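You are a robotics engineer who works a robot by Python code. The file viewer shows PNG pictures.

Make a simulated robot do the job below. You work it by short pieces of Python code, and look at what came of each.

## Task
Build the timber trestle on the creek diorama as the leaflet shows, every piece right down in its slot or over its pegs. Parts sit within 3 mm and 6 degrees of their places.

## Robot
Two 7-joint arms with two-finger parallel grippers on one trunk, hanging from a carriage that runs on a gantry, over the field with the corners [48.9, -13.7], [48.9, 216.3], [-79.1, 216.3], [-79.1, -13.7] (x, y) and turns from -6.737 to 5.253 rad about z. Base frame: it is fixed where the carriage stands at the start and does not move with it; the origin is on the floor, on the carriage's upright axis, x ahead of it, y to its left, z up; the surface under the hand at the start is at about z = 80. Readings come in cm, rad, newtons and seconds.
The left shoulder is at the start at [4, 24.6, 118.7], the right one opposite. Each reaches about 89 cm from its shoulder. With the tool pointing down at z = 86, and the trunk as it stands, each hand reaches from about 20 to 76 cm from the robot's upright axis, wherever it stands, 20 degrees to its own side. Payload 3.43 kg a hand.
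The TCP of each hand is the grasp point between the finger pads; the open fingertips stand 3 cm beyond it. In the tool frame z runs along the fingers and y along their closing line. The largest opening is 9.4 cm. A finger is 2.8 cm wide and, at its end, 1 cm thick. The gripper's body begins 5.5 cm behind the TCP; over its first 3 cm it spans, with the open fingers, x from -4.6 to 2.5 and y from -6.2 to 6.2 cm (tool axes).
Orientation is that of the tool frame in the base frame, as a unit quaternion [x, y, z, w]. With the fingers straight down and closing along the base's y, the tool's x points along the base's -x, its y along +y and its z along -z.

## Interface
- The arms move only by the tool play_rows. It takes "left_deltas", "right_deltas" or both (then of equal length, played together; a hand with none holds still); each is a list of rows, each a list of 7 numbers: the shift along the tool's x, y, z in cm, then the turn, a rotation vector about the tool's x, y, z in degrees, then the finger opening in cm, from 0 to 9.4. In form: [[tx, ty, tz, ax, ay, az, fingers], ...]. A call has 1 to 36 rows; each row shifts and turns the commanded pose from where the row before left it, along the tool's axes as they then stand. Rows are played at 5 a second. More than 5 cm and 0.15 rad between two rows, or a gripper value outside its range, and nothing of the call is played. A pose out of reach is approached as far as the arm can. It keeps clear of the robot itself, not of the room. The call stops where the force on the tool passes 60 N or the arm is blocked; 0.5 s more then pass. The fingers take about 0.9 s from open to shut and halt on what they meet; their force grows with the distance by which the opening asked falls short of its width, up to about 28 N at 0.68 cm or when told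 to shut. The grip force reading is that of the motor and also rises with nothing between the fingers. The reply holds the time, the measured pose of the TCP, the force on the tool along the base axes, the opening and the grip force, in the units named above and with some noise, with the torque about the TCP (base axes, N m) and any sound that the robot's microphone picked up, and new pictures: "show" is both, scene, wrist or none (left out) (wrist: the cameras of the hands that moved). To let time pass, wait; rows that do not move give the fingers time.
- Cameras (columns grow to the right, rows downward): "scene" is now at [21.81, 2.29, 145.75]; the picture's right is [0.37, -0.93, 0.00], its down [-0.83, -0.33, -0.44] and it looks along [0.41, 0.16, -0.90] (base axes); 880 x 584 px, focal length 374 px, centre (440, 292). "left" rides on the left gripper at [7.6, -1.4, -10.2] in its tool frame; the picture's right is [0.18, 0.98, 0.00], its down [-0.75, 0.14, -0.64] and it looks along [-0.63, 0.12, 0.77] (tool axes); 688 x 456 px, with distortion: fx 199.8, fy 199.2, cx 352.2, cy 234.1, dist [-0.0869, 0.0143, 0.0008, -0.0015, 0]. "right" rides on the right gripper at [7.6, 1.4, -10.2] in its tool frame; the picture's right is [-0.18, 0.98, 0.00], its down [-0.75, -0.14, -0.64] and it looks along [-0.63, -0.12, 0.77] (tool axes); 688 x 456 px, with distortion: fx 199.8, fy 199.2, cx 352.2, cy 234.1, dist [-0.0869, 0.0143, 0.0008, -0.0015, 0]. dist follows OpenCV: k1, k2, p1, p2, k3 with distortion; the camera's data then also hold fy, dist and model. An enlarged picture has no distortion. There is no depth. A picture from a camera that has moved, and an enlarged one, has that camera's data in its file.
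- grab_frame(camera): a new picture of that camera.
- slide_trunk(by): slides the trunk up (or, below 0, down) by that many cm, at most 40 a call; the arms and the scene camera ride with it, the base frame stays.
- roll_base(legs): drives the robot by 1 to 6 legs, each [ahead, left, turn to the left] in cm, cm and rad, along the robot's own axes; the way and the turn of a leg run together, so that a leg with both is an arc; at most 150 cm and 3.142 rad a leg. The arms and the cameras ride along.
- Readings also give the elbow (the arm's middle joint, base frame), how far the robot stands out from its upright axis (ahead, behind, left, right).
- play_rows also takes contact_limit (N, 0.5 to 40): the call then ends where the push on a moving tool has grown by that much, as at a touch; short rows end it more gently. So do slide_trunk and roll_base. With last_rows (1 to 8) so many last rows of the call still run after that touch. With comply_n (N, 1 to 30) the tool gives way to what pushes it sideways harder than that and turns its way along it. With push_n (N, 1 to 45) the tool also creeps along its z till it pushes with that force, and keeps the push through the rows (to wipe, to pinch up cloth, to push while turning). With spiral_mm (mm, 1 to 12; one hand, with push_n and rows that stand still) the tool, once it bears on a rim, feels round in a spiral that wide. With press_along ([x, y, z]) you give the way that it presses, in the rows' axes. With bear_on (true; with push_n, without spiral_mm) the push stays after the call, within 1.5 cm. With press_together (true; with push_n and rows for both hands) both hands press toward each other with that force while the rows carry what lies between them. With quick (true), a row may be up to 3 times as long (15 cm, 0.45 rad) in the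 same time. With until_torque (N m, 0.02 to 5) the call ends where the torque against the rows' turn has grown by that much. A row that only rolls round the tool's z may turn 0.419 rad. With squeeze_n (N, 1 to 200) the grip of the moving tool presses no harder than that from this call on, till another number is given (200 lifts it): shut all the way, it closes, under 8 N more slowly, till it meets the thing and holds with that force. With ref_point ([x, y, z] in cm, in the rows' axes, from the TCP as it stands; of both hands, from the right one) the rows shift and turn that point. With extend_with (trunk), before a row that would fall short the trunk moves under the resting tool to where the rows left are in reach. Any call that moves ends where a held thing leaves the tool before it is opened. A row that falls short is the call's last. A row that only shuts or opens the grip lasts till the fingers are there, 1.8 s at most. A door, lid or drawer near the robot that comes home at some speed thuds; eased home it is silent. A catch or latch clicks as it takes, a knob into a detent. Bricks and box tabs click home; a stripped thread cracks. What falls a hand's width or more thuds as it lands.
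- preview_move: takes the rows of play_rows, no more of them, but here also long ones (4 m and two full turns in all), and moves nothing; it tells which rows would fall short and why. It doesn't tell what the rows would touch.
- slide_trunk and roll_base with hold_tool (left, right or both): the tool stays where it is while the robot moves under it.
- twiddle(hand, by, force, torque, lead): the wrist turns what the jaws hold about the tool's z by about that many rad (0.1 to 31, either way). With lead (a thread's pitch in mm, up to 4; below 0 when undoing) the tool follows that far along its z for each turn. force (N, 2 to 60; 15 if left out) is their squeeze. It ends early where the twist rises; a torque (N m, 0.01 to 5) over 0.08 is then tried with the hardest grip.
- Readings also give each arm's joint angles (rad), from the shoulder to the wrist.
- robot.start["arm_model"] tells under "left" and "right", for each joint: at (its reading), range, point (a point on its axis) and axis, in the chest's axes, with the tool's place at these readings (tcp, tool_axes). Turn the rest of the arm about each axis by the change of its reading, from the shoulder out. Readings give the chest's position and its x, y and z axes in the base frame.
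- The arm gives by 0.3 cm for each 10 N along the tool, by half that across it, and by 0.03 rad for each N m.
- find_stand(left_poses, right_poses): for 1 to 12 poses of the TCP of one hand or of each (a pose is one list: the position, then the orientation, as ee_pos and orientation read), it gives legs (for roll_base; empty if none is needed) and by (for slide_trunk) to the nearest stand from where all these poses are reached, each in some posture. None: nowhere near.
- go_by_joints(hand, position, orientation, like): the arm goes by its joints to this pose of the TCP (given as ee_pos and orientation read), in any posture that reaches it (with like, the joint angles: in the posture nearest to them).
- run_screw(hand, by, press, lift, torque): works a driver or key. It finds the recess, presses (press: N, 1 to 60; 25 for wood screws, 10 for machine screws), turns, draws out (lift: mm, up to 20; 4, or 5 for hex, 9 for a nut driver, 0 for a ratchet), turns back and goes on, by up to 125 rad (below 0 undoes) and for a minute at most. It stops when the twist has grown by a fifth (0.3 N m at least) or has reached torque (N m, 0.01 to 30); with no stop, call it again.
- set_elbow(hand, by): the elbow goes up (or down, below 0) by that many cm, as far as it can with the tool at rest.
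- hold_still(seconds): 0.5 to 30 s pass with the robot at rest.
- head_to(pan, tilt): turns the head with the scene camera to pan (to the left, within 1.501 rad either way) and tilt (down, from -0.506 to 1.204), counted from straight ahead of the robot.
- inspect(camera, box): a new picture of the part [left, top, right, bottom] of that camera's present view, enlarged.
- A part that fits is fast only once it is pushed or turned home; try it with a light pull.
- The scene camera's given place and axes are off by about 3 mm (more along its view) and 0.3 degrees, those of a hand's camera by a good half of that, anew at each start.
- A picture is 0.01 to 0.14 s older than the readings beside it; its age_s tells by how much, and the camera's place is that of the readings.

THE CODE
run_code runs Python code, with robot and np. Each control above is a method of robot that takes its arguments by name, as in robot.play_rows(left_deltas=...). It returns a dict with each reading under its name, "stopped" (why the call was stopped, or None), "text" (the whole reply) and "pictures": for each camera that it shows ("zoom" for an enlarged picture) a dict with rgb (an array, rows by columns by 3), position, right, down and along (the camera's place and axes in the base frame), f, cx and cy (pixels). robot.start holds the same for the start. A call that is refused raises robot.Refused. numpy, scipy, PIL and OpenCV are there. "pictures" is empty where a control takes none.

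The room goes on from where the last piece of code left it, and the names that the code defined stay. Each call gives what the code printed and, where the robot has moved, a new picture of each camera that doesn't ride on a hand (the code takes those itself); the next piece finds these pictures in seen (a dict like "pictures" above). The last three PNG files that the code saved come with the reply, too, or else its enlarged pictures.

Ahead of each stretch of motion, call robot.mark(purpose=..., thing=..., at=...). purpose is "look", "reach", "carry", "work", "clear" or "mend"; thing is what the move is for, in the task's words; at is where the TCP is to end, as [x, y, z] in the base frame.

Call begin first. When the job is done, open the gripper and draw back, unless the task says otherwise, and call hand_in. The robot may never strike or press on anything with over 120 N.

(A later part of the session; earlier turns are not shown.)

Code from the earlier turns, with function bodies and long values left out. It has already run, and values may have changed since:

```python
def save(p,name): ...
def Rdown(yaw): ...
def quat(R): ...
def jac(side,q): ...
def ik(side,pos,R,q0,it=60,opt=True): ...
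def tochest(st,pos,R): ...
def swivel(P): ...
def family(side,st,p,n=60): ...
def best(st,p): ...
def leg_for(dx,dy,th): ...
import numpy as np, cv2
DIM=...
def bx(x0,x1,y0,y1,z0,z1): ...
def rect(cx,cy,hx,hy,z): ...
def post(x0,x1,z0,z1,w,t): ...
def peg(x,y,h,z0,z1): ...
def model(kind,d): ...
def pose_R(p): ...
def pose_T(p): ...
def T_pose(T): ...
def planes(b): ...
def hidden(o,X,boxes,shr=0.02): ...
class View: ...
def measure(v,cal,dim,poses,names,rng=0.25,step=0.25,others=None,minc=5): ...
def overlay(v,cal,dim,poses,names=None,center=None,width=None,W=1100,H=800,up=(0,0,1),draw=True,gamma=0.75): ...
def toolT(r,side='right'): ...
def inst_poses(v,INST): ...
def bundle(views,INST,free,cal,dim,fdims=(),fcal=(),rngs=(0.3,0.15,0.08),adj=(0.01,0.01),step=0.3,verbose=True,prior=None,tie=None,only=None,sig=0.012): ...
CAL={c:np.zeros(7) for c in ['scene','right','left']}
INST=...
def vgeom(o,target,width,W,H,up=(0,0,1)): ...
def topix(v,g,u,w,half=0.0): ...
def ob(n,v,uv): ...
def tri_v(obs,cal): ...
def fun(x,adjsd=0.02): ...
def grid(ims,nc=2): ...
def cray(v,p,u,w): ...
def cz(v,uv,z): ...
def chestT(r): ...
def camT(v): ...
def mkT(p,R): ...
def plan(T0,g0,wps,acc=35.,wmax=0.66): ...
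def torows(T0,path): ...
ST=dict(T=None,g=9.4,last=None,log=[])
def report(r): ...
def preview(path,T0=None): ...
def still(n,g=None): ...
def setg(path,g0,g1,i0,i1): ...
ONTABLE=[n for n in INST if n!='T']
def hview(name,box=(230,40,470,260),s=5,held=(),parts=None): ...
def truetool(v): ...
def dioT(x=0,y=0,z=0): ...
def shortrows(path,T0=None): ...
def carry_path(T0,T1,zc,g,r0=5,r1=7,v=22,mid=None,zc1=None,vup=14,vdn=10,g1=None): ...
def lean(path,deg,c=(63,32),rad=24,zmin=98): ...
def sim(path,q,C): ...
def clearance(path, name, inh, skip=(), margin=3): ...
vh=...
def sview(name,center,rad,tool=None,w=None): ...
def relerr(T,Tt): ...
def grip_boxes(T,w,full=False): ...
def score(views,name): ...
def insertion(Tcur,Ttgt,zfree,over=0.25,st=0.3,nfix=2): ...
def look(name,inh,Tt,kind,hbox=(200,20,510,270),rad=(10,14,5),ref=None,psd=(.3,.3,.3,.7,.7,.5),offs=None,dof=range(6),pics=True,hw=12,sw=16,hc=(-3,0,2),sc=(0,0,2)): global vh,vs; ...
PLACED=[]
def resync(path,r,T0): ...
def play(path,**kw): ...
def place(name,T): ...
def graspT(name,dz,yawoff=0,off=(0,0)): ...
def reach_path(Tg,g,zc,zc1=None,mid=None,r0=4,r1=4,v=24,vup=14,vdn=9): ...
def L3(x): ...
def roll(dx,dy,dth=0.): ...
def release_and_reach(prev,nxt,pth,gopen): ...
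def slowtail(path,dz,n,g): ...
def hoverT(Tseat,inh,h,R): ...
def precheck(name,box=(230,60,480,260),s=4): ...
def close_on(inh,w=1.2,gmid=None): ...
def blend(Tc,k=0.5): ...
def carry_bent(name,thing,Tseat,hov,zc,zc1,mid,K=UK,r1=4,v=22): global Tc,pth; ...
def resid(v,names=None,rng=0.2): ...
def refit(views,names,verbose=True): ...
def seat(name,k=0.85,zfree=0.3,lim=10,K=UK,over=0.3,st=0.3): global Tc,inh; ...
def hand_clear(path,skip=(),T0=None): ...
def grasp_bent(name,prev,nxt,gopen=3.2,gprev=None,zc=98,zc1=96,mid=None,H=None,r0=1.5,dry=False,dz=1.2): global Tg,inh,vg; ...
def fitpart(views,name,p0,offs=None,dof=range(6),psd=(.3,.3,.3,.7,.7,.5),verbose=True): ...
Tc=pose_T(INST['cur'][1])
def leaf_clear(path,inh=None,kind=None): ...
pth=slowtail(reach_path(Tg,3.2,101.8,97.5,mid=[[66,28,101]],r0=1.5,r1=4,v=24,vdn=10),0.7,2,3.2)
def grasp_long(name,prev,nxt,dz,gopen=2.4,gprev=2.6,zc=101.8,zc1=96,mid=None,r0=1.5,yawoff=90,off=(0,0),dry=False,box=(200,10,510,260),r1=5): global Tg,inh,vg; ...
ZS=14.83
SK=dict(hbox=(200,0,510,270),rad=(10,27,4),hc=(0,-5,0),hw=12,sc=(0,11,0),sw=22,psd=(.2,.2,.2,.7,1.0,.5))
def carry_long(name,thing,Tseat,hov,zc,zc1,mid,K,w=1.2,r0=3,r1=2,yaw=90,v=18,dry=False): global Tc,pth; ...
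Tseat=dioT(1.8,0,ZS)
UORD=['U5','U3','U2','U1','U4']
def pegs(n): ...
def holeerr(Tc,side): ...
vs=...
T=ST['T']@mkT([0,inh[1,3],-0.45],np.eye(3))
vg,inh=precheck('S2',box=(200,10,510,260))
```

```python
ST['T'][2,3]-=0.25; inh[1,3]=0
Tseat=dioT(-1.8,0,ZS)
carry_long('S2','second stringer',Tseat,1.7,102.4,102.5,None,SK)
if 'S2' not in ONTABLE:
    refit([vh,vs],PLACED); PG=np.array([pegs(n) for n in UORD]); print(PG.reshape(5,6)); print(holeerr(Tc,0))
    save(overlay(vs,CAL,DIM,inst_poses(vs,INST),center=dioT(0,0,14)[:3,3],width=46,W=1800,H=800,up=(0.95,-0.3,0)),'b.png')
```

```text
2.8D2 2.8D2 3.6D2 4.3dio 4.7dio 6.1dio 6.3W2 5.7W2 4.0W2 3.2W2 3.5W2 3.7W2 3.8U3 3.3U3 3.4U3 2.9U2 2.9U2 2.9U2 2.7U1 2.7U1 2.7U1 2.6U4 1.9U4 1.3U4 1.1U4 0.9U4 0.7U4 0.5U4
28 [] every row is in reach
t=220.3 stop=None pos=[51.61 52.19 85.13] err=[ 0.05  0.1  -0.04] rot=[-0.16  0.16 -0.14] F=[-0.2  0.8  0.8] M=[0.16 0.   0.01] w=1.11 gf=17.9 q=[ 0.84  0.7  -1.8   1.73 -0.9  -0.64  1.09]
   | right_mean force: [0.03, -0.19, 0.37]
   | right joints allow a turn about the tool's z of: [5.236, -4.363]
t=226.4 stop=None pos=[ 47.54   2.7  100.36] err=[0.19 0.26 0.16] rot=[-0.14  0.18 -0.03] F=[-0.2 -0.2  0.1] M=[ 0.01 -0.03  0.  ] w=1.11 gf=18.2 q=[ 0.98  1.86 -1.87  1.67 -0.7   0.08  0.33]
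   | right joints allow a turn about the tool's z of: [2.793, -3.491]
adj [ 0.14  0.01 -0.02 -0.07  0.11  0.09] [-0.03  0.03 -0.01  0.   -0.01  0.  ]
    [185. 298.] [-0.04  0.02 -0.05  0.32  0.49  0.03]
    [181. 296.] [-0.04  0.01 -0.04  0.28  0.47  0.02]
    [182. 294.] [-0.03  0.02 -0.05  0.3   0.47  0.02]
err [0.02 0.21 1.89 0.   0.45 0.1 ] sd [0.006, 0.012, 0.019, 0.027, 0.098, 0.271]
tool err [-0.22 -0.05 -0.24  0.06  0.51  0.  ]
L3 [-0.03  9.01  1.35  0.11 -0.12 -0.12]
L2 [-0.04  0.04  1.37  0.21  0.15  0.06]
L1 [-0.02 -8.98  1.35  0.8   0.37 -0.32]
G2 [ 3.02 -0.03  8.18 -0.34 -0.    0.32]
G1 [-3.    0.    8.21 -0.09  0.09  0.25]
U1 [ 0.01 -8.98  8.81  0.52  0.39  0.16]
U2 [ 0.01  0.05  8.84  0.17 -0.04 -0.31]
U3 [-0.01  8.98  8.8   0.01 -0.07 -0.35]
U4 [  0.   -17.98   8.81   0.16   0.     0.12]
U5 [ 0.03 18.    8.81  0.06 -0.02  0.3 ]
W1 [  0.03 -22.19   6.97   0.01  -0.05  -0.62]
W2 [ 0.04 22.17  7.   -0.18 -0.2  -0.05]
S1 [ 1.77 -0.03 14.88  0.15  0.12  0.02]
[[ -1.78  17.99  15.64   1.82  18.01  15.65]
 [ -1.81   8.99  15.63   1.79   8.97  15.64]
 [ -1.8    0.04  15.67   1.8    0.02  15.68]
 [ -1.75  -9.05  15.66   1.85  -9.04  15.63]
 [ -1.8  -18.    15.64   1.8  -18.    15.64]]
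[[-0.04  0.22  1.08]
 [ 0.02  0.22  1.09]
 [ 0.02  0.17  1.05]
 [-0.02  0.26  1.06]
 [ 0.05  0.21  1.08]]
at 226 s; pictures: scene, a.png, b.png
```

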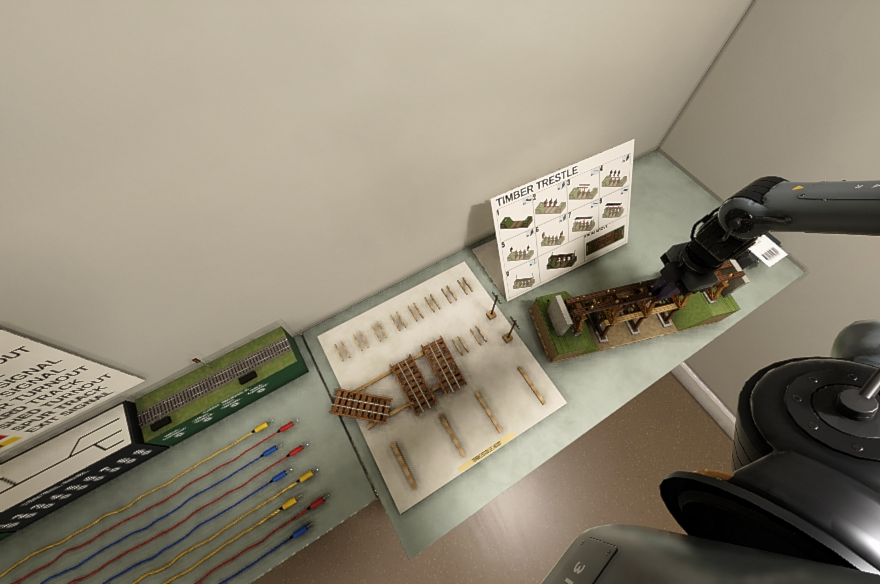

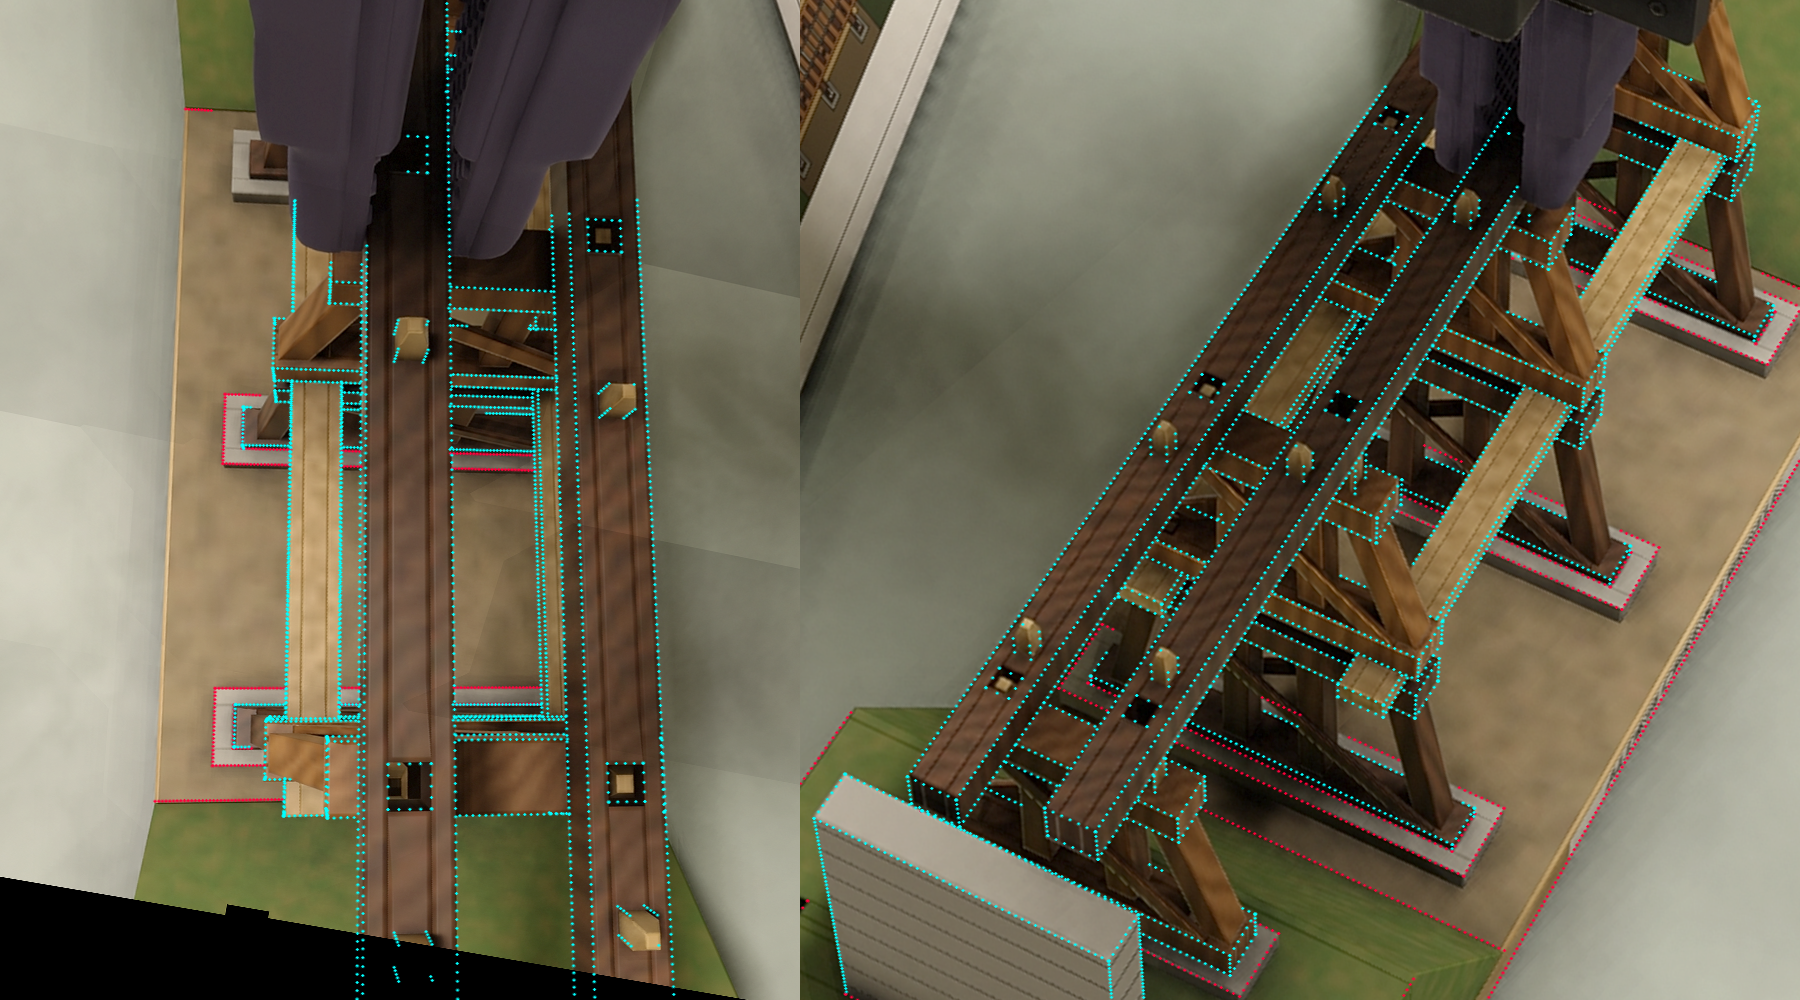

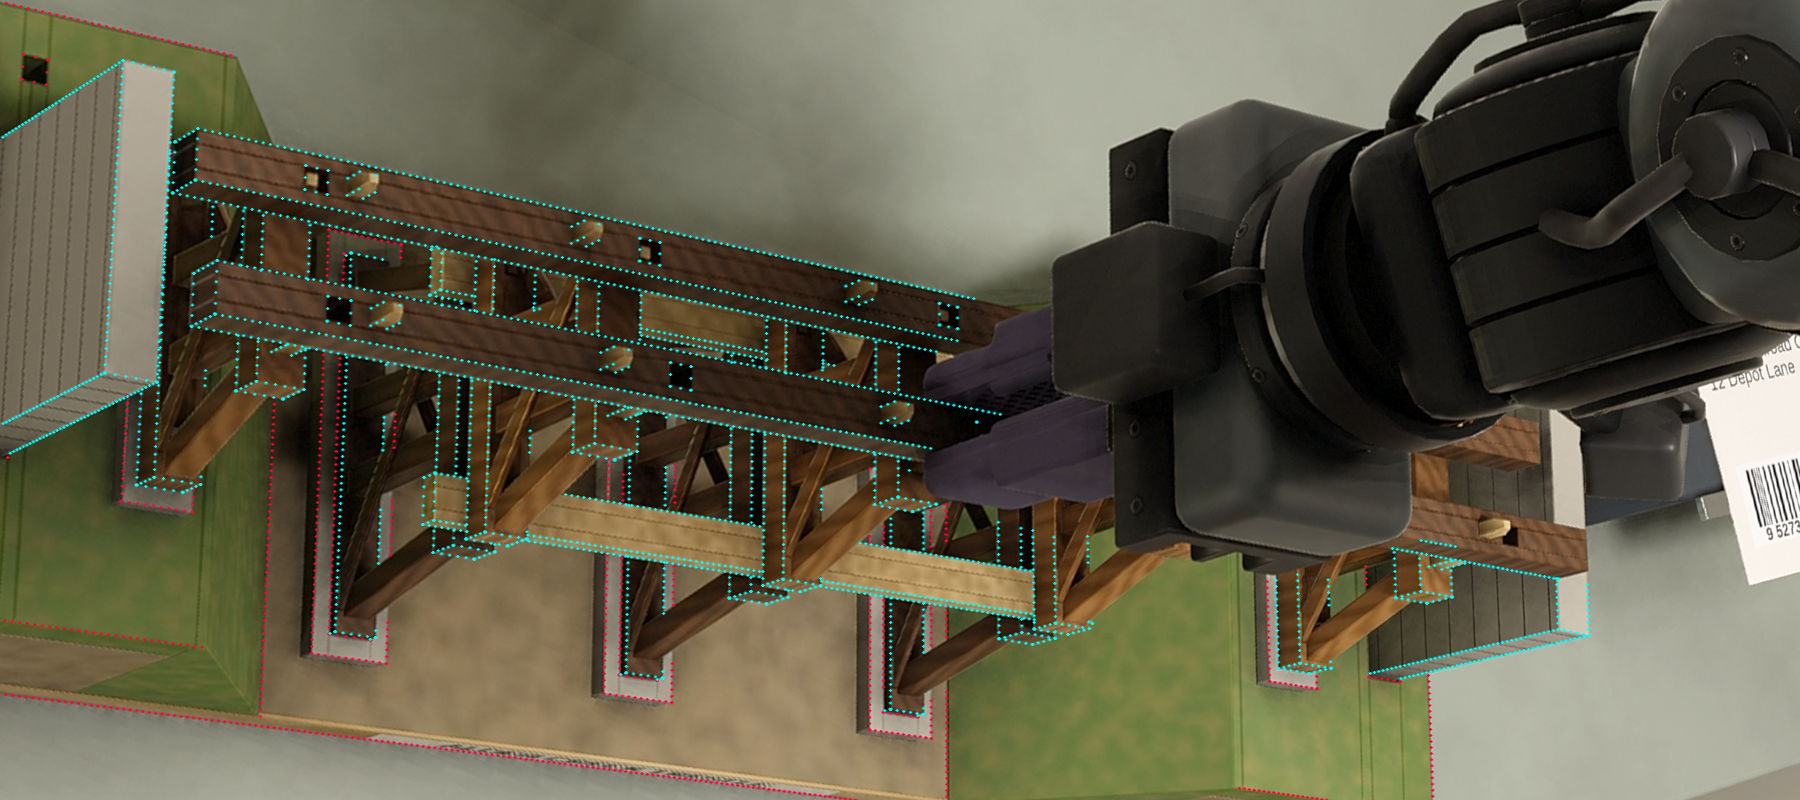

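```python
ZS=14.87; Tseat=dioT(-1.8,0,ZS)
seat('S2',k=0.55,zfree=0.45,K=SK,st=0.25); print(holeerr(Tc,0))
save(overlay(vs,CAL,DIM,inst_poses(vs,INST),center=dioT(0,0,14)[:3,3],width=46,W=1800,H=800,up=(0.95,-0.3,0),draw=False),'b.png')
```

```text
t=229.1 stop=stopped in row 9 (right hand): the force on the tool changed by as much as was asked; the commanded pose now lies on the row's line, as far along as the tool got pos=[47.38  2.52 98.59] err=[0.08 0.18 0.  ] rot=[-0.1   0.05 -0.02] F=[-0.1  0.   0.3] M=[ 0.15 -0.04  0.  ] w=1.11 gf=18.1 q=[ 0.96  1.82 -1.91  1.64 -0.62  0.08  0.34]
   | right joints allow a turn about the tool's z of: [2.793, -3.491]
   | stopped in row 9 (right hand): the force on the tool changed by as much as was asked; the commanded pose now lies on the row's line, as far along as the tool got
adj [ 0.06 -0.12 -0.17  0.16  0.03  0.09] [-0.02  0.   -0.02  0.   -0.   -0.01]
    [187. 292.] [ 0.    0.02 -0.05 -0.26  0.35 -0.03]
    [181. 294.] [ 0.    0.05 -0.05 -0.04  0.41  0.03]
    [188. 232.] [-0.01 -0.03 -0.03  0.14  0.36  0.1 ]
err [ 0.    0.07 -0.02  0.03  0.3   0.06] sd [0.006, 0.01, 0.022, 0.026, 0.099, 0.281]
tool err [-0.16 -0.02 -0.03  0.08 -0.01 -0.08]
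[[-0.04  0.08 -0.78]
 [ 0.01  0.08 -0.77]
 [ 0.    0.03 -0.82]
 [-0.04  0.12 -0.81]
 [ 0.02  0.07 -0.8 ]]
at 229 s; pictures: scene, a.png, b.png
```

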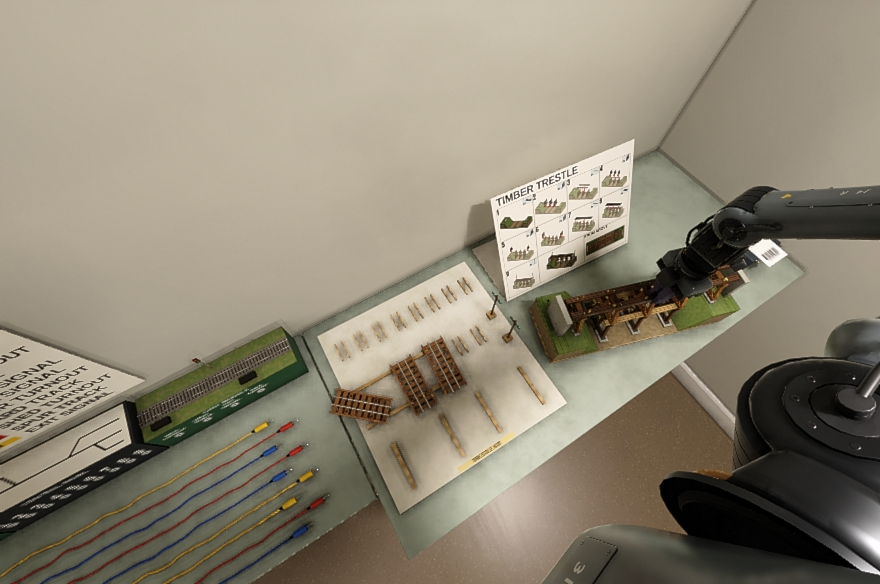

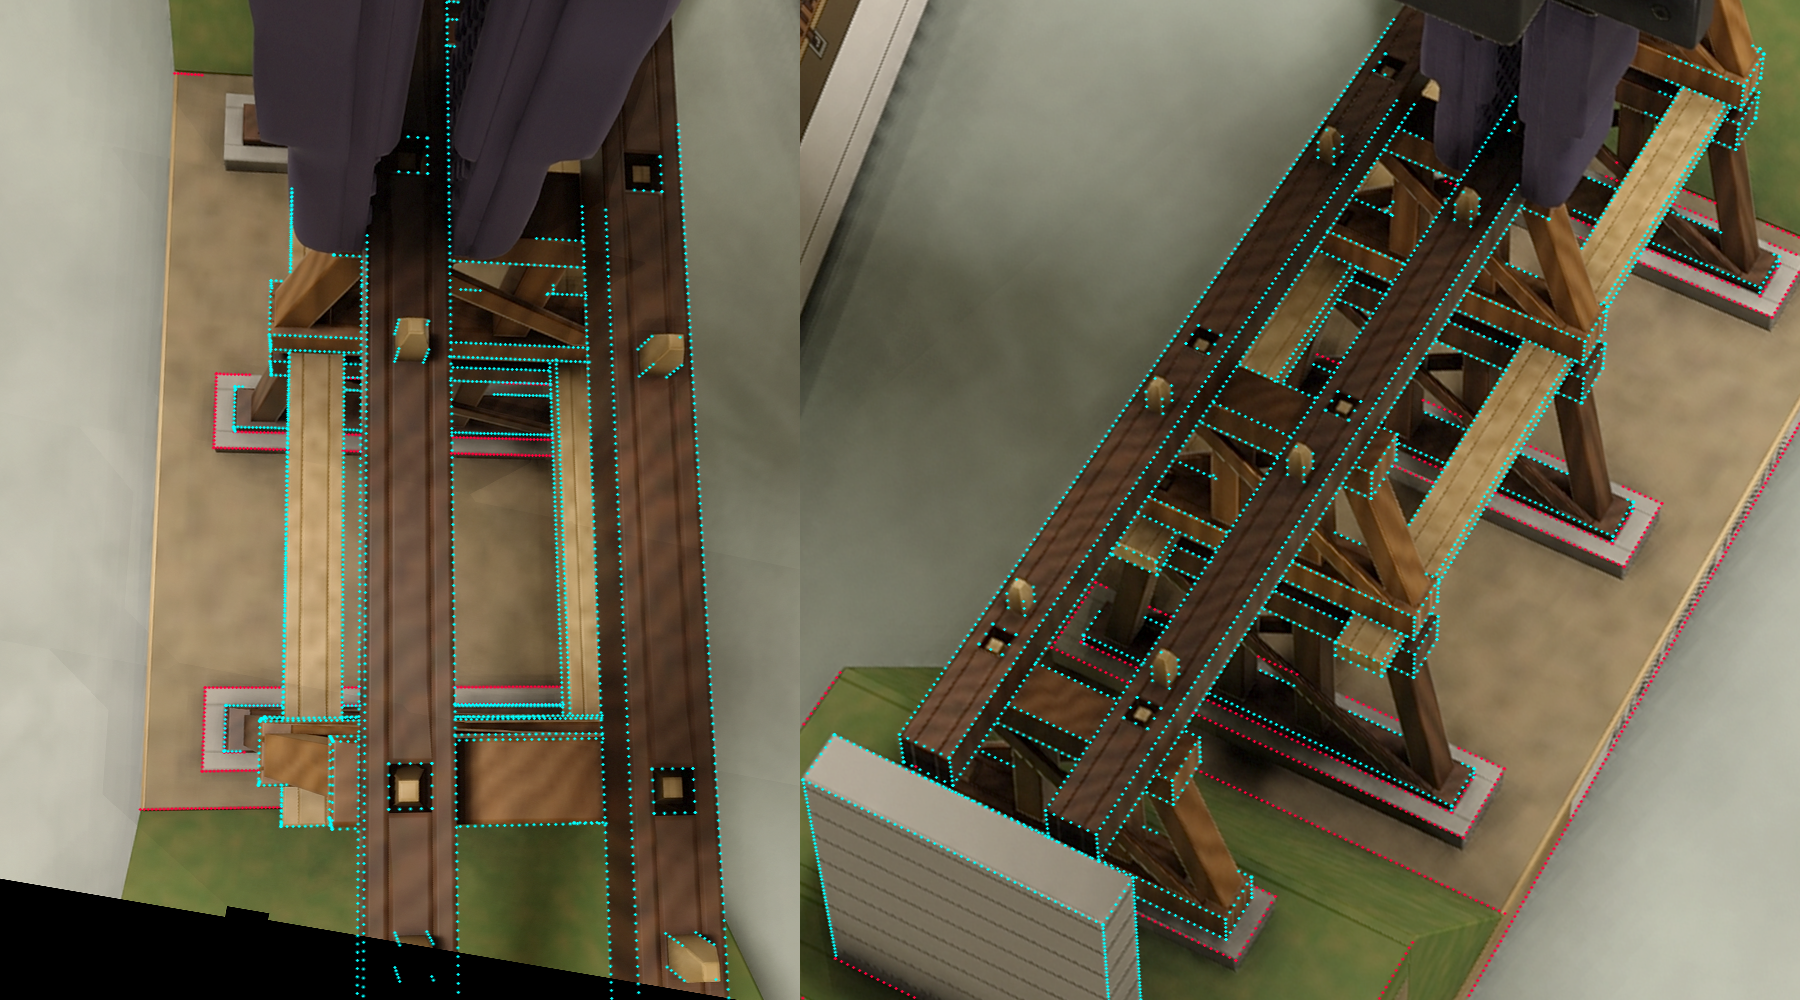

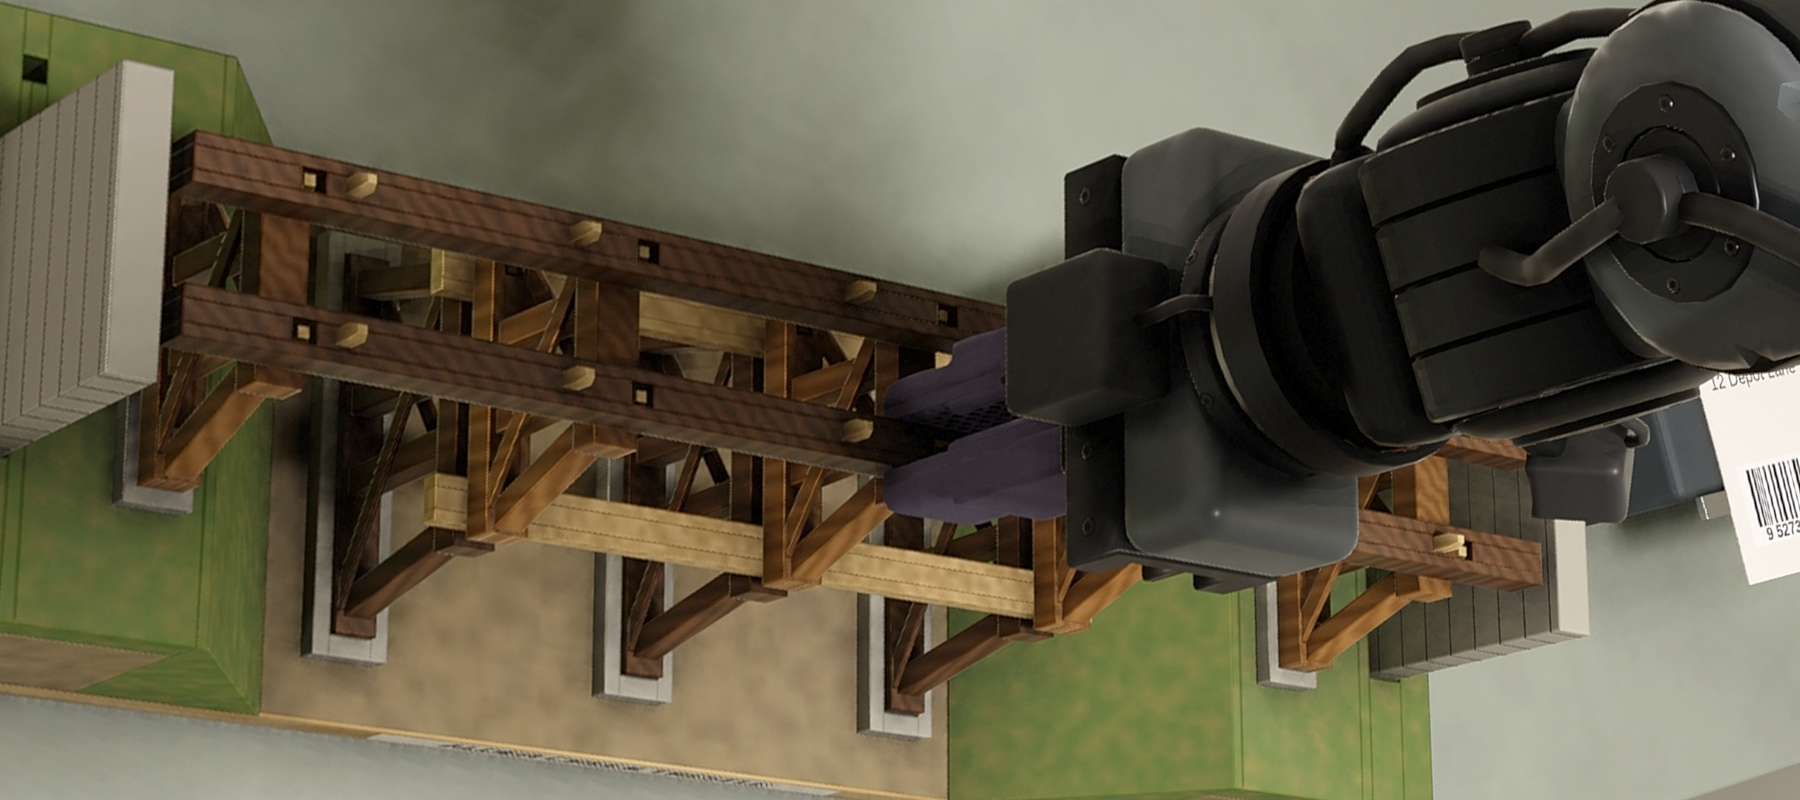

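```python
place('S2',Tseat)
ST['T'][:3,3]+=[0.03,0.1,0]
print(INST['D1'],INST['D2'],INST['D3'])
grasp_long('D3','second stringer','first deck',2.7,gopen=7.2,gprev=2.4,zc=102.6,zc1=95.5,mid=[[55,30,102]],dry=True)
```

```text
['D', array([ 63.93,  71.93,  81.72, -41.55,   0.02,  -0.3 ])] ['D', array([ 62.06,  59.05,  81.73, -91.76,  -0.01,  -0.04])] ['D', array([ 62.34,  50.34,  81.73, -94.56,  -0.  ,   0.03])]
24 every row is in reach
0.6S1 0.7S1 1.8S1 2.1S1 2.1S1 2.0S1 1.9S1 1.8S1 1.9S1 2.1W2 3.4W2 3.7P1 4.0P1 6.8P1 9.4D3 7.7D3 5.9D3 4.0D3 2.1D3 0.7D3 0.7D3 0.7D3 0.7D3 0.7D3
at 229 s; pictures: scene
```

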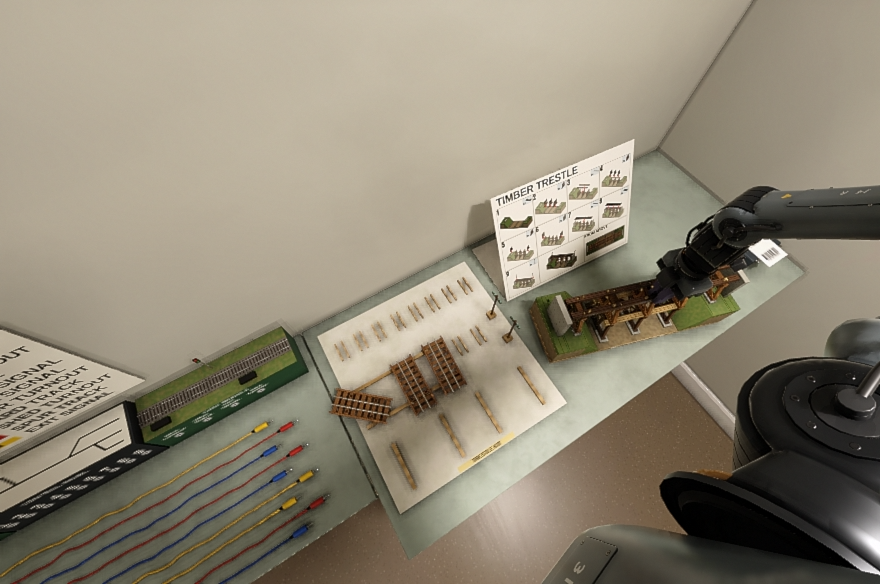

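```python
import inspect as _i
DK=dict(hbox=(200,0,510,270),rad=(10,14,4),hc=(0,-3,0),hw=14,sc=(0,2,0),sw=18,psd=(.2,.2,.2,.7,1.0,.7))
ok=grasp_long('D3','second stringer','first deck',2.7,gopen=7.2,gprev=2.4,zc=102.6,zc1=95.5,mid=[[55,30,102]])
print(ok)
```

```text
24 every row is in reach
0.6S1 0.7S1 1.8S1 2.1S1 2.1S1 2.0S1 1.9S1 1.8S1 1.9S1 2.1W2 3.4W2 3.7P1 4.0P1 6.8P1 9.4D3 7.7D3 5.9D3 4.0D3 2.1D3 0.7D3 0.7D3 0.7D3 0.7D3 0.7D3
t=230.1 stop=None pos=[47.4   2.57 98.59] err=[0.07 0.13 0.  ] rot=[-0.07  0.21 -0.02] F=[ 0.3 -0.5  0.4] M=[ 0.01 -0.03  0.02] w=2.40 gf=0.0 q=[ 0.96  1.82 -1.91  1.64 -0.62  0.08  0.34]
   | right_mean force: [-0.23, 0.29, 0.11]
   | right joints allow a turn about the tool's z of: [2.793, -3.491]
t=235.2 stop=None pos=[62.31 50.29 84.29] err=[-0.03 -0.05 -0.14] rot=[-0.33  0.36  0.32] F=[-0.5  0.5  0.1] M=[-0.01 -0.03  0.01] w=7.22 gf=0.0 q=[ 0.9   0.66 -1.73  1.44 -0.92 -0.43  2.52]
   | right joints allow a turn about the tool's z of: [3.665, -5.934]
adj [-0.07 -0.01  0.06 -0.08  0.01 -0.  ] in tool [-0.12  0.04  2.48] tool err (world) [-0.1  -0.02 -0.22] rot [ 0.29  0.49 -0.26]
True
at 235 s; pictures: scene, b.png
```

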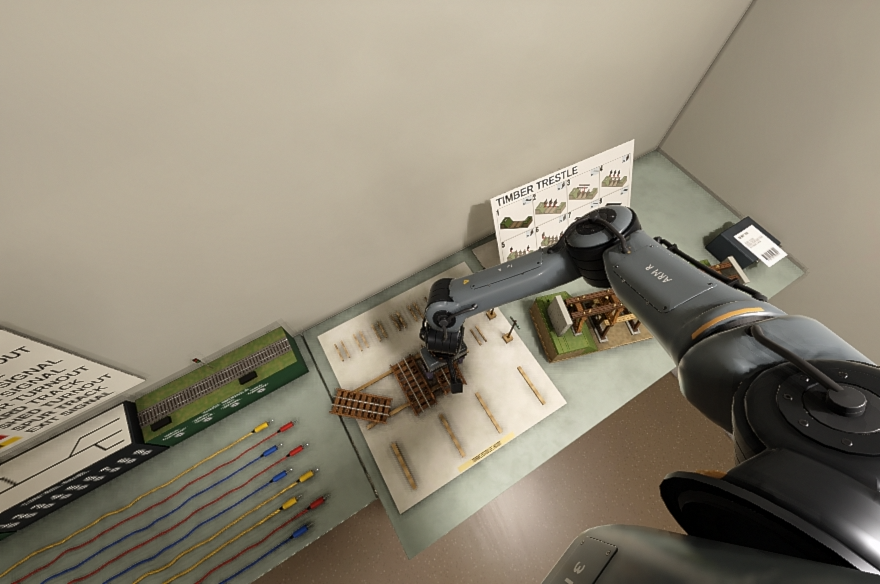

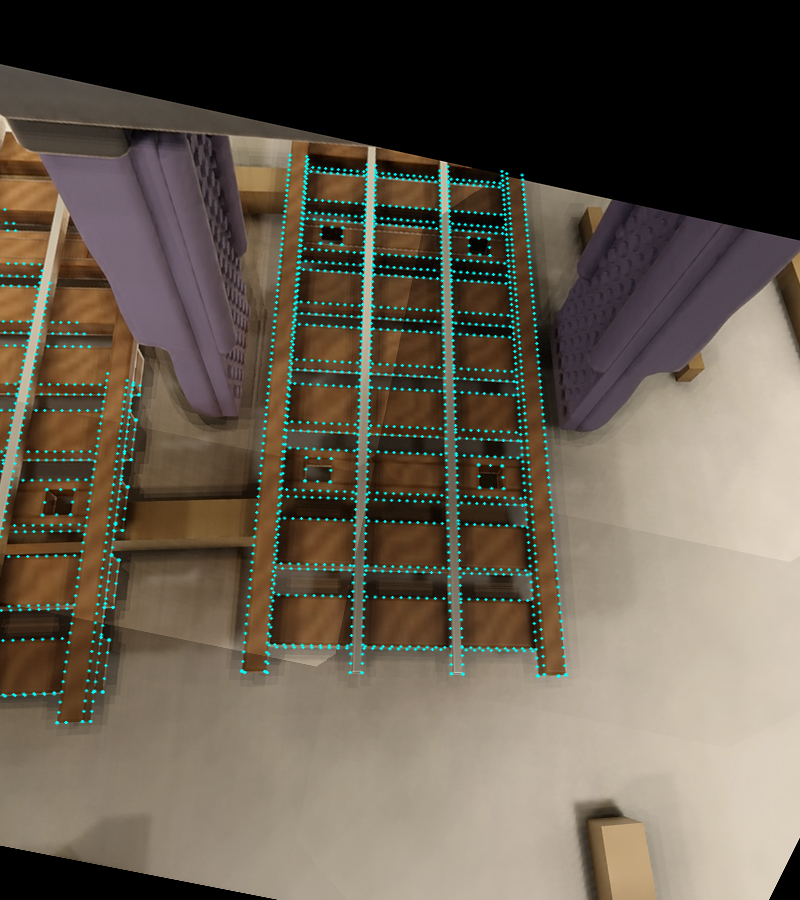

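```python
Tseat=dioT(0,-14.02,16.03)
print(T_pose(Tseat), T_pose(pose_T(INST['D3'][1])))
carry_long('D3','first deck',Tseat,1.5,zc=103,zc1=96,mid=[[55,28,103]],K=DK,w=5.8,dry=True)
for T,g in pth: print(np.round(T[:3,3],1), round(np.degrees(np.arctan2(-T[1,0],-T[0,0])),1))
```

```text
[ 44.82 -11.53  96.35 -17.54   0.     0.  ] [ 62.34  50.34  81.73 -94.56  -0.     0.03]
2.5D2 2.6D2 3.6D2 5.6D2 8.0D2 10.5D2 13.0D2 15.2P2 14.4P2 11.9P1 9.6P1 8.2P1 6.8W2 4.5W2 3.7W2 2.6S2 1.9S2 1.3S2 0.7S1 0.1S2 0.0S2 0.0S1 0.0U2 0.0U1 0.0U1 0.0U1 0.0U1 0.0U1 0.0U1 0.2S2 1.0S2 1.2S2 1.0S2 0.8S2 0.6S2
35 [] every row is in reach
[62.3 50.3 85.1] -4.6
[62.3 50.3 87.2] -4.6
[62.3 50.3 89.7] -4.6
[62.3 50.3 92.3] -4.6
[62.3 50.3 94.9] -4.6
[62.3 50.3 97.4] -4.6
[ 62.3  50.3 100. ] -4.6
[ 62.1  49.7 102.2] -4.6
[ 61.5  47.8 103. ] -2.0
[ 60.4  44.6 103. ] 2.0
[ 59.3  41.2 103. ] 6.3
[ 58.2  37.8 103. ] 10.6
[ 57.1  34.4 103. ] 14.9
[ 56.1  31.  102.8] 19.2
[ 55.1  27.6 102.5] 23.4
[ 54.1  24.2 102.2] 27.7
[ 53.2  20.8 101.7] 32.0
[ 52.3  17.4 101.1] 36.3
[ 51.4  14.  100.5] 40.6
[50.5 10.7 99.9] 44.9
[49.7  7.3 99.3] 49.1
[48.8  3.9 98.7] 53.4
[47.9  0.5 98.1] 57.7
[47.  -2.9 97.5] 62.0
[46.2 -6.3 96.9] 66.3
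[45.4 -9.4 96.4] 70.1
[ 44.9 -11.1  96.5] 72.4
[ 44.8 -11.6  97.8] 72.5
[ 44.8 -11.6  99.2] 72.5
[ 44.8 -11.6 100.5] 72.5
[ 44.8 -11.6 101.2] 72.5
[ 44.8 -11.6 101. ] 72.5
[ 44.8 -11.6 100.8] 72.5
[ 44.8 -11.6 100.6] 72.5
[ 44.8 -11.6 100.3] 72.5
at 235 s; pictures: scene
```

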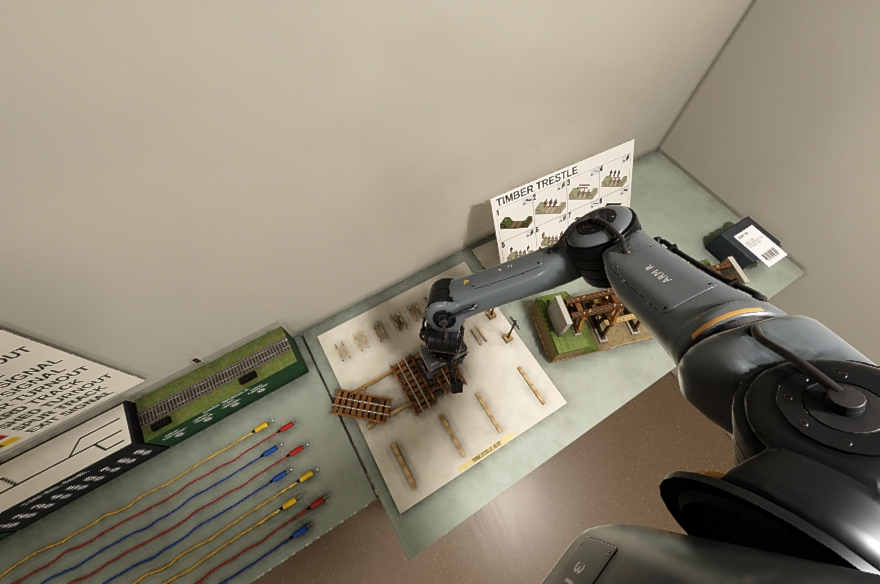

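```python
carry_long('D3','first deck',Tseat,1.5,zc=96,zc1=102.8,mid=[[55,28,102]],K=DK,w=5.8,dry=True)
for T,g in pth: print(np.round(T[:3,3],1), round(np.degrees(np.arctan2(-T[1,0],-T[0,0])),1))
```

```text
2.5D2 2.6D2 3.5D2 5.5D2 7.9D2 10.3D2 10.3P1 7.4P1 5.3P1 4.7P1 4.0W2 2.4W2 2.5W2 2.1S2 2.2S2 2.4S2 2.5S1 2.5S2 2.6S2 2.6S2 2.7S1 2.8S1 2.9S1 2.9S2 2.1S2 1.5S2 1.2S2 1.0S2 0.8S2 0.6S2
30 [] every row is in reach
[62.3 50.3 85.1] -4.6
[62.3 50.3 87.1] -4.6
[62.3 50.3 89.6] -4.6
[62.3 50.3 92.1] -4.6
[62.3 50.1 94.6] -4.6
[61.8 48.6 96.3] -2.9
[60.8 45.7 97.3] 1.0
[59.7 42.4 98.1] 5.2
[58.7 39.2 99. ] 9.4
[57.6 36.  99.8] 13.6
[ 56.6  32.7 100.6] 17.8
[ 55.6  29.4 101.2] 22.0
[ 54.6  26.1 101.7] 26.2
[ 53.7  22.7 102. ] 30.4
[ 52.8  19.4 102.2] 34.6
[ 51.9  16.  102.2] 38.8
[ 51.   12.6 102.3] 43.0
[ 50.2   9.2 102.4] 47.2
[ 49.3   5.8 102.4] 51.4
[ 48.4   2.4 102.5] 55.5
[ 47.5  -1.  102.6] 59.7
[ 46.7  -4.4 102.7] 63.9
[ 45.8  -7.7 102.7] 68.1
[ 45.1 -10.4 102.7] 71.4
[ 44.8 -11.5 101.9] 72.5
[ 44.8 -11.6 101.2] 72.5
[ 44.8 -11.6 101. ] 72.5
[ 44.8 -11.6 100.8] 72.5
[ 44.8 -11.6 100.6] 72.5
[ 44.8 -11.6 100.3] 72.5
at 235 s; pictures: scene
```

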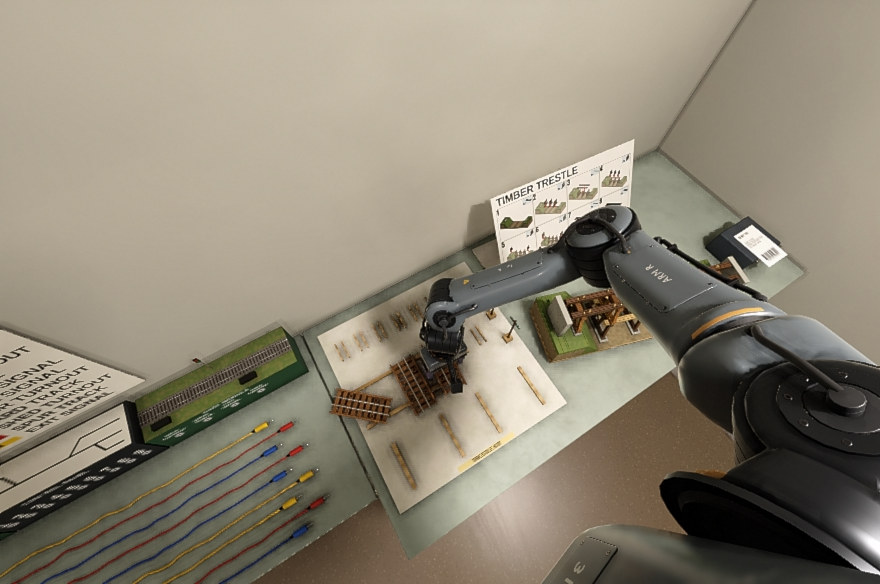

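```python
carry_long('D3','first deck',Tseat,1.5,zc=96.5,zc1=103,mid=[[55,28,102.8]],K=DK,w=5.8)
```

```text
2.5D2 2.6D2 3.5D2 5.6D2 8.0D2 10.4D2 10.7P1 7.9P1 5.9P1 5.4P1 4.5W2 3.1W2 3.3W2 2.8S2 2.9S2 3.0S2 3.0S1 3.0S2 3.1S2 3.1S2 3.1S1 3.1S1 3.2S2 3.1S2 2.1S2 1.5S2 1.2S2 1.0S2 0.8S2 0.6S2
30 [] every row is in reach
t=236.4 stop=None pos=[62.43 50.32 84.16] err=[ 0.09 -0.02 -0.27] rot=[-0.33  0.36 -0.26] F=[0.3 1.  0.8] M=[ 0.   -0.03  0.  ] w=5.74 gf=22.2 q=[ 0.9   0.66 -1.72  1.43 -0.92 -0.43  2.53]
   | right_mean force: [-0.03, -0.15, 0.03]
   | right joints allow a turn about the tool's z of: [3.665, -5.934]
t=242.7 stop=None pos=[ 44.75 -11.64 100.32] err=[-0.03  0.01 -0.01] rot=[-0.28 -0.2  -0.03] F=[-0.1  0.5 -0.7] M=[ 0.01 -0.02 -0.02] w=5.74 gf=22.3 q=[ 0.81  1.74 -1.93  1.14 -0.52  0.49  0.18]
   | right joints allow a turn about the tool's z of: [3.84, -3.316]
adj [ 0.02  0.04 -0.01  0.04  0.    0.02] [-0.01  0.   -0.01  0.   -0.   -0.  ]
    [1352.  914.] [-0.03 -0.03  0.01 -0.24  0.37  0.22]
    [1352.  914.] [-0.03 -0.03  0.01 -0.24  0.36  0.22]
    [1352.  914.] [-0.03 -0.03  0.01 -0.24  0.36  0.21]
err [-0.03 -0.19  1.54 -0.14  0.42 -0.17] sd [0.002, 0.002, 0.003, 0.024, 0.046, 0.083]
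tool err [ 0.14  0.01 -0.03  0.27  0.39  0.12]
at 243 s; pictures: scene, a.png
```

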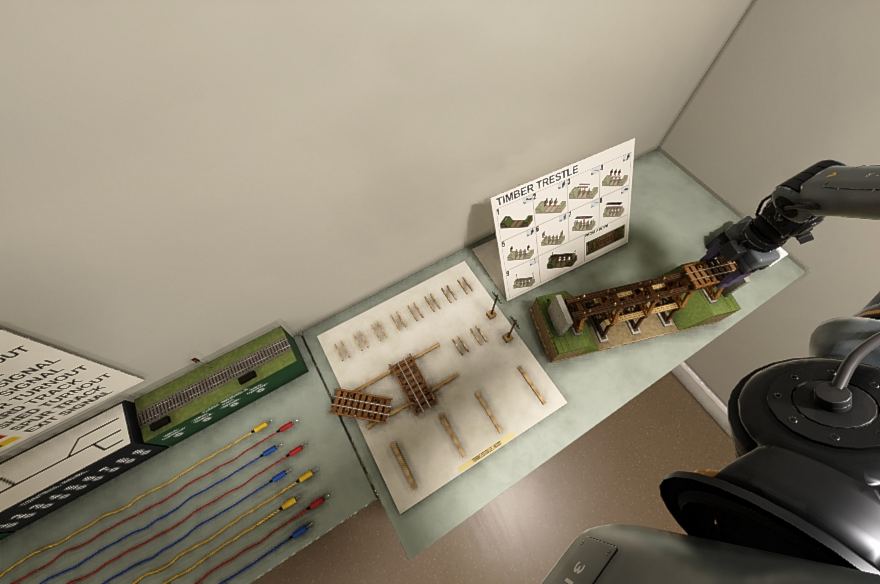

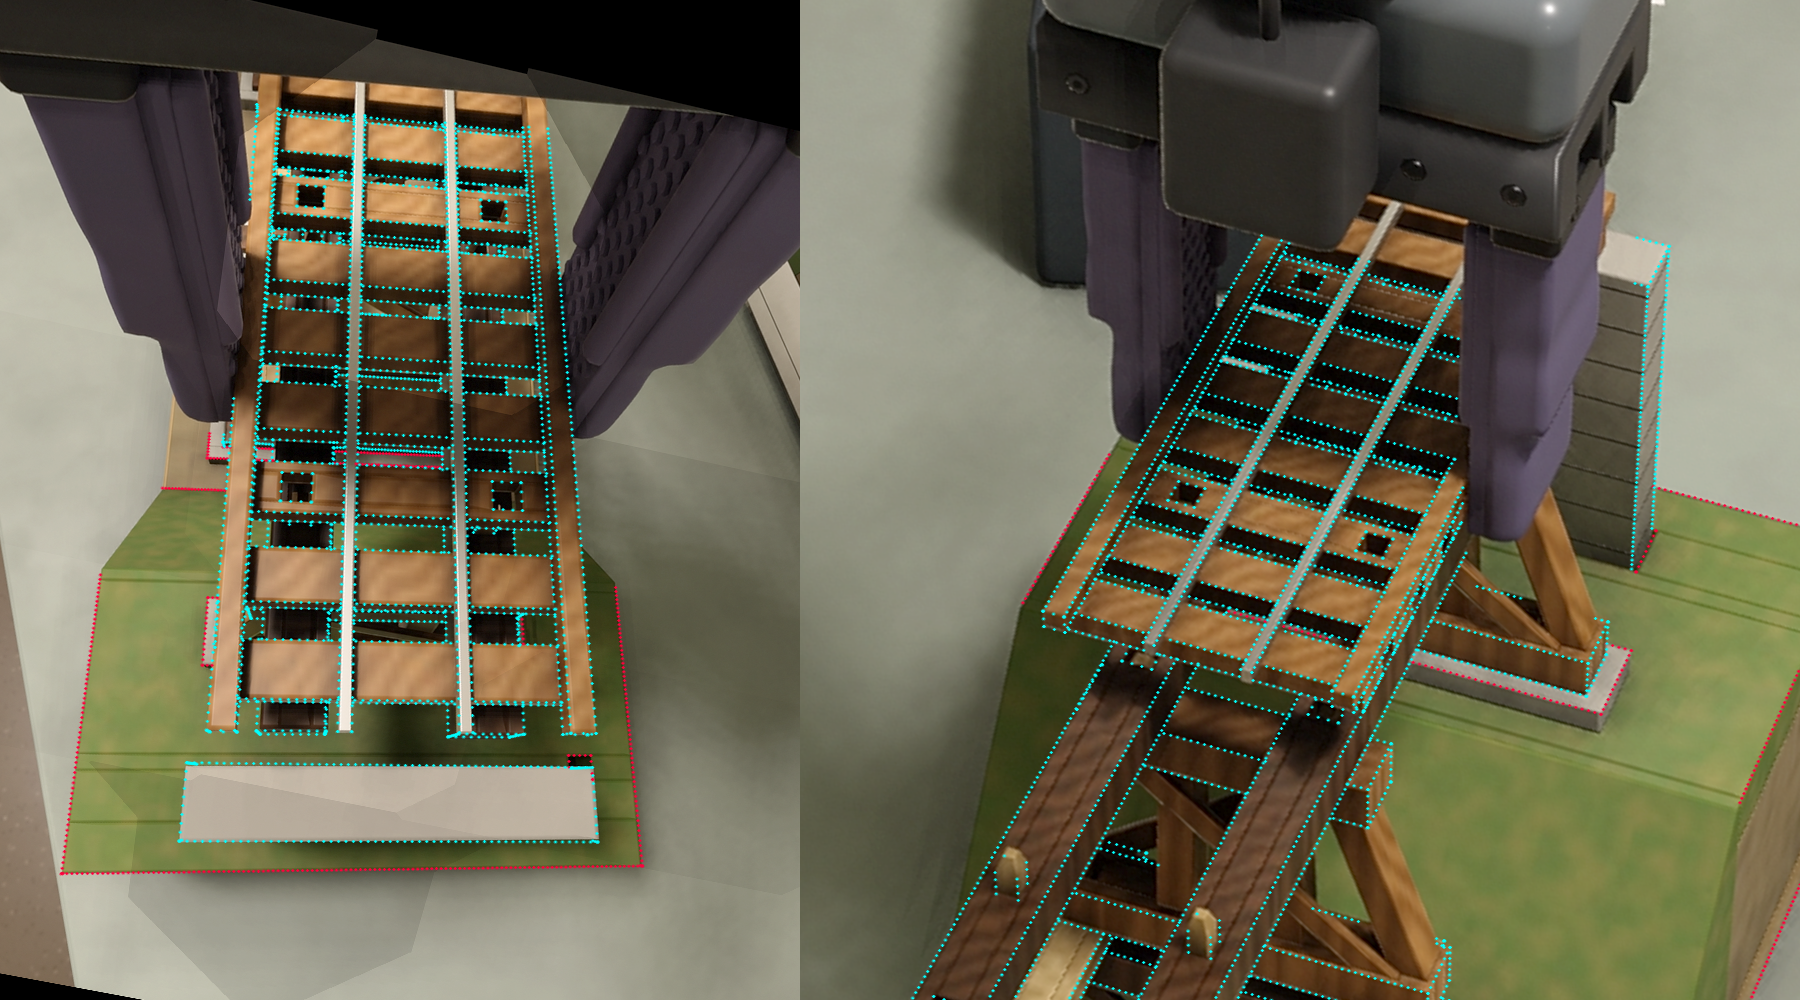

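```python
for n in ['S1','S2']:
    print(n, np.round(T_pose(np.linalg.inv(pose_T(INST['dio'][1]))@pose_T(INST[n][1])),3))
print(ST['T'][:3,3])
```

```text
S1 [ 1.77 -0.03 14.88  0.02  0.15  0.12]
S2 [-1.8   0.   14.87  0.    0.    0.  ]
[ 44.78 -11.65 100.33]
at 243 s; pictures: none, as the robot has not moved
```

```python
Tseat=dioT(-0.01,-14.02,16.0)
robot.mark(purpose='carry',thing='first deck',at=L3(ST['T'][:3,3]-[0,0,1.6]))
seat('D3',k=0.7,zfree=0.45,K=DK,st=0.25,over=0.3,lim=10)
```

```text
t=245.1 stop=stopped in row 8 (right hand): the force on the tool changed by as much as was asked; the commanded pose now lies on the row's line, as far along as the tool got pos=[ 44.85 -11.48  98.92] err=[0.02 0.03 0.  ] rot=[-0.15  0.28 -0.16] F=[0.1 0.2 0.9] M=[-0.01 -0.03  0.01] w=5.74 gf=21.7 q=[ 0.81  1.7  -1.97  1.12 -0.46  0.49  0.23]
   | right joints allow a turn about the tool's z of: [2.967, -3.316]
   | stopped in row 8 (right hand): the force on the tool changed by as much as was asked; the commanded pose now lies on the row's line, as far along as the tool got
adj [-0.17 -0.06 -0.03  0.06 -0.02 -0.05] [ 0.01  0.   -0.01  0.    0.   -0.  ]
    [1403.  886.] [-0.   -0.    0.01  0.04 -0.04  0.  ]
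    [1165.  582.] [ 0.01  0.05 -0.06 -0.04 -0.2  -0.05]
    [1020.  557.] [ 0.19 -0.    0.01 -0.03  0.04  0.03]
err [-0.02  0.11  0.04 -0.09  0.4  -0.16] sd [0.002, 0.002, 0.003, 0.024, 0.046, 0.085]
tool err [-0.02  0.01  0.1  -0.25  0.41  0.24]
at 245 s; pictures: scene, a.png
```

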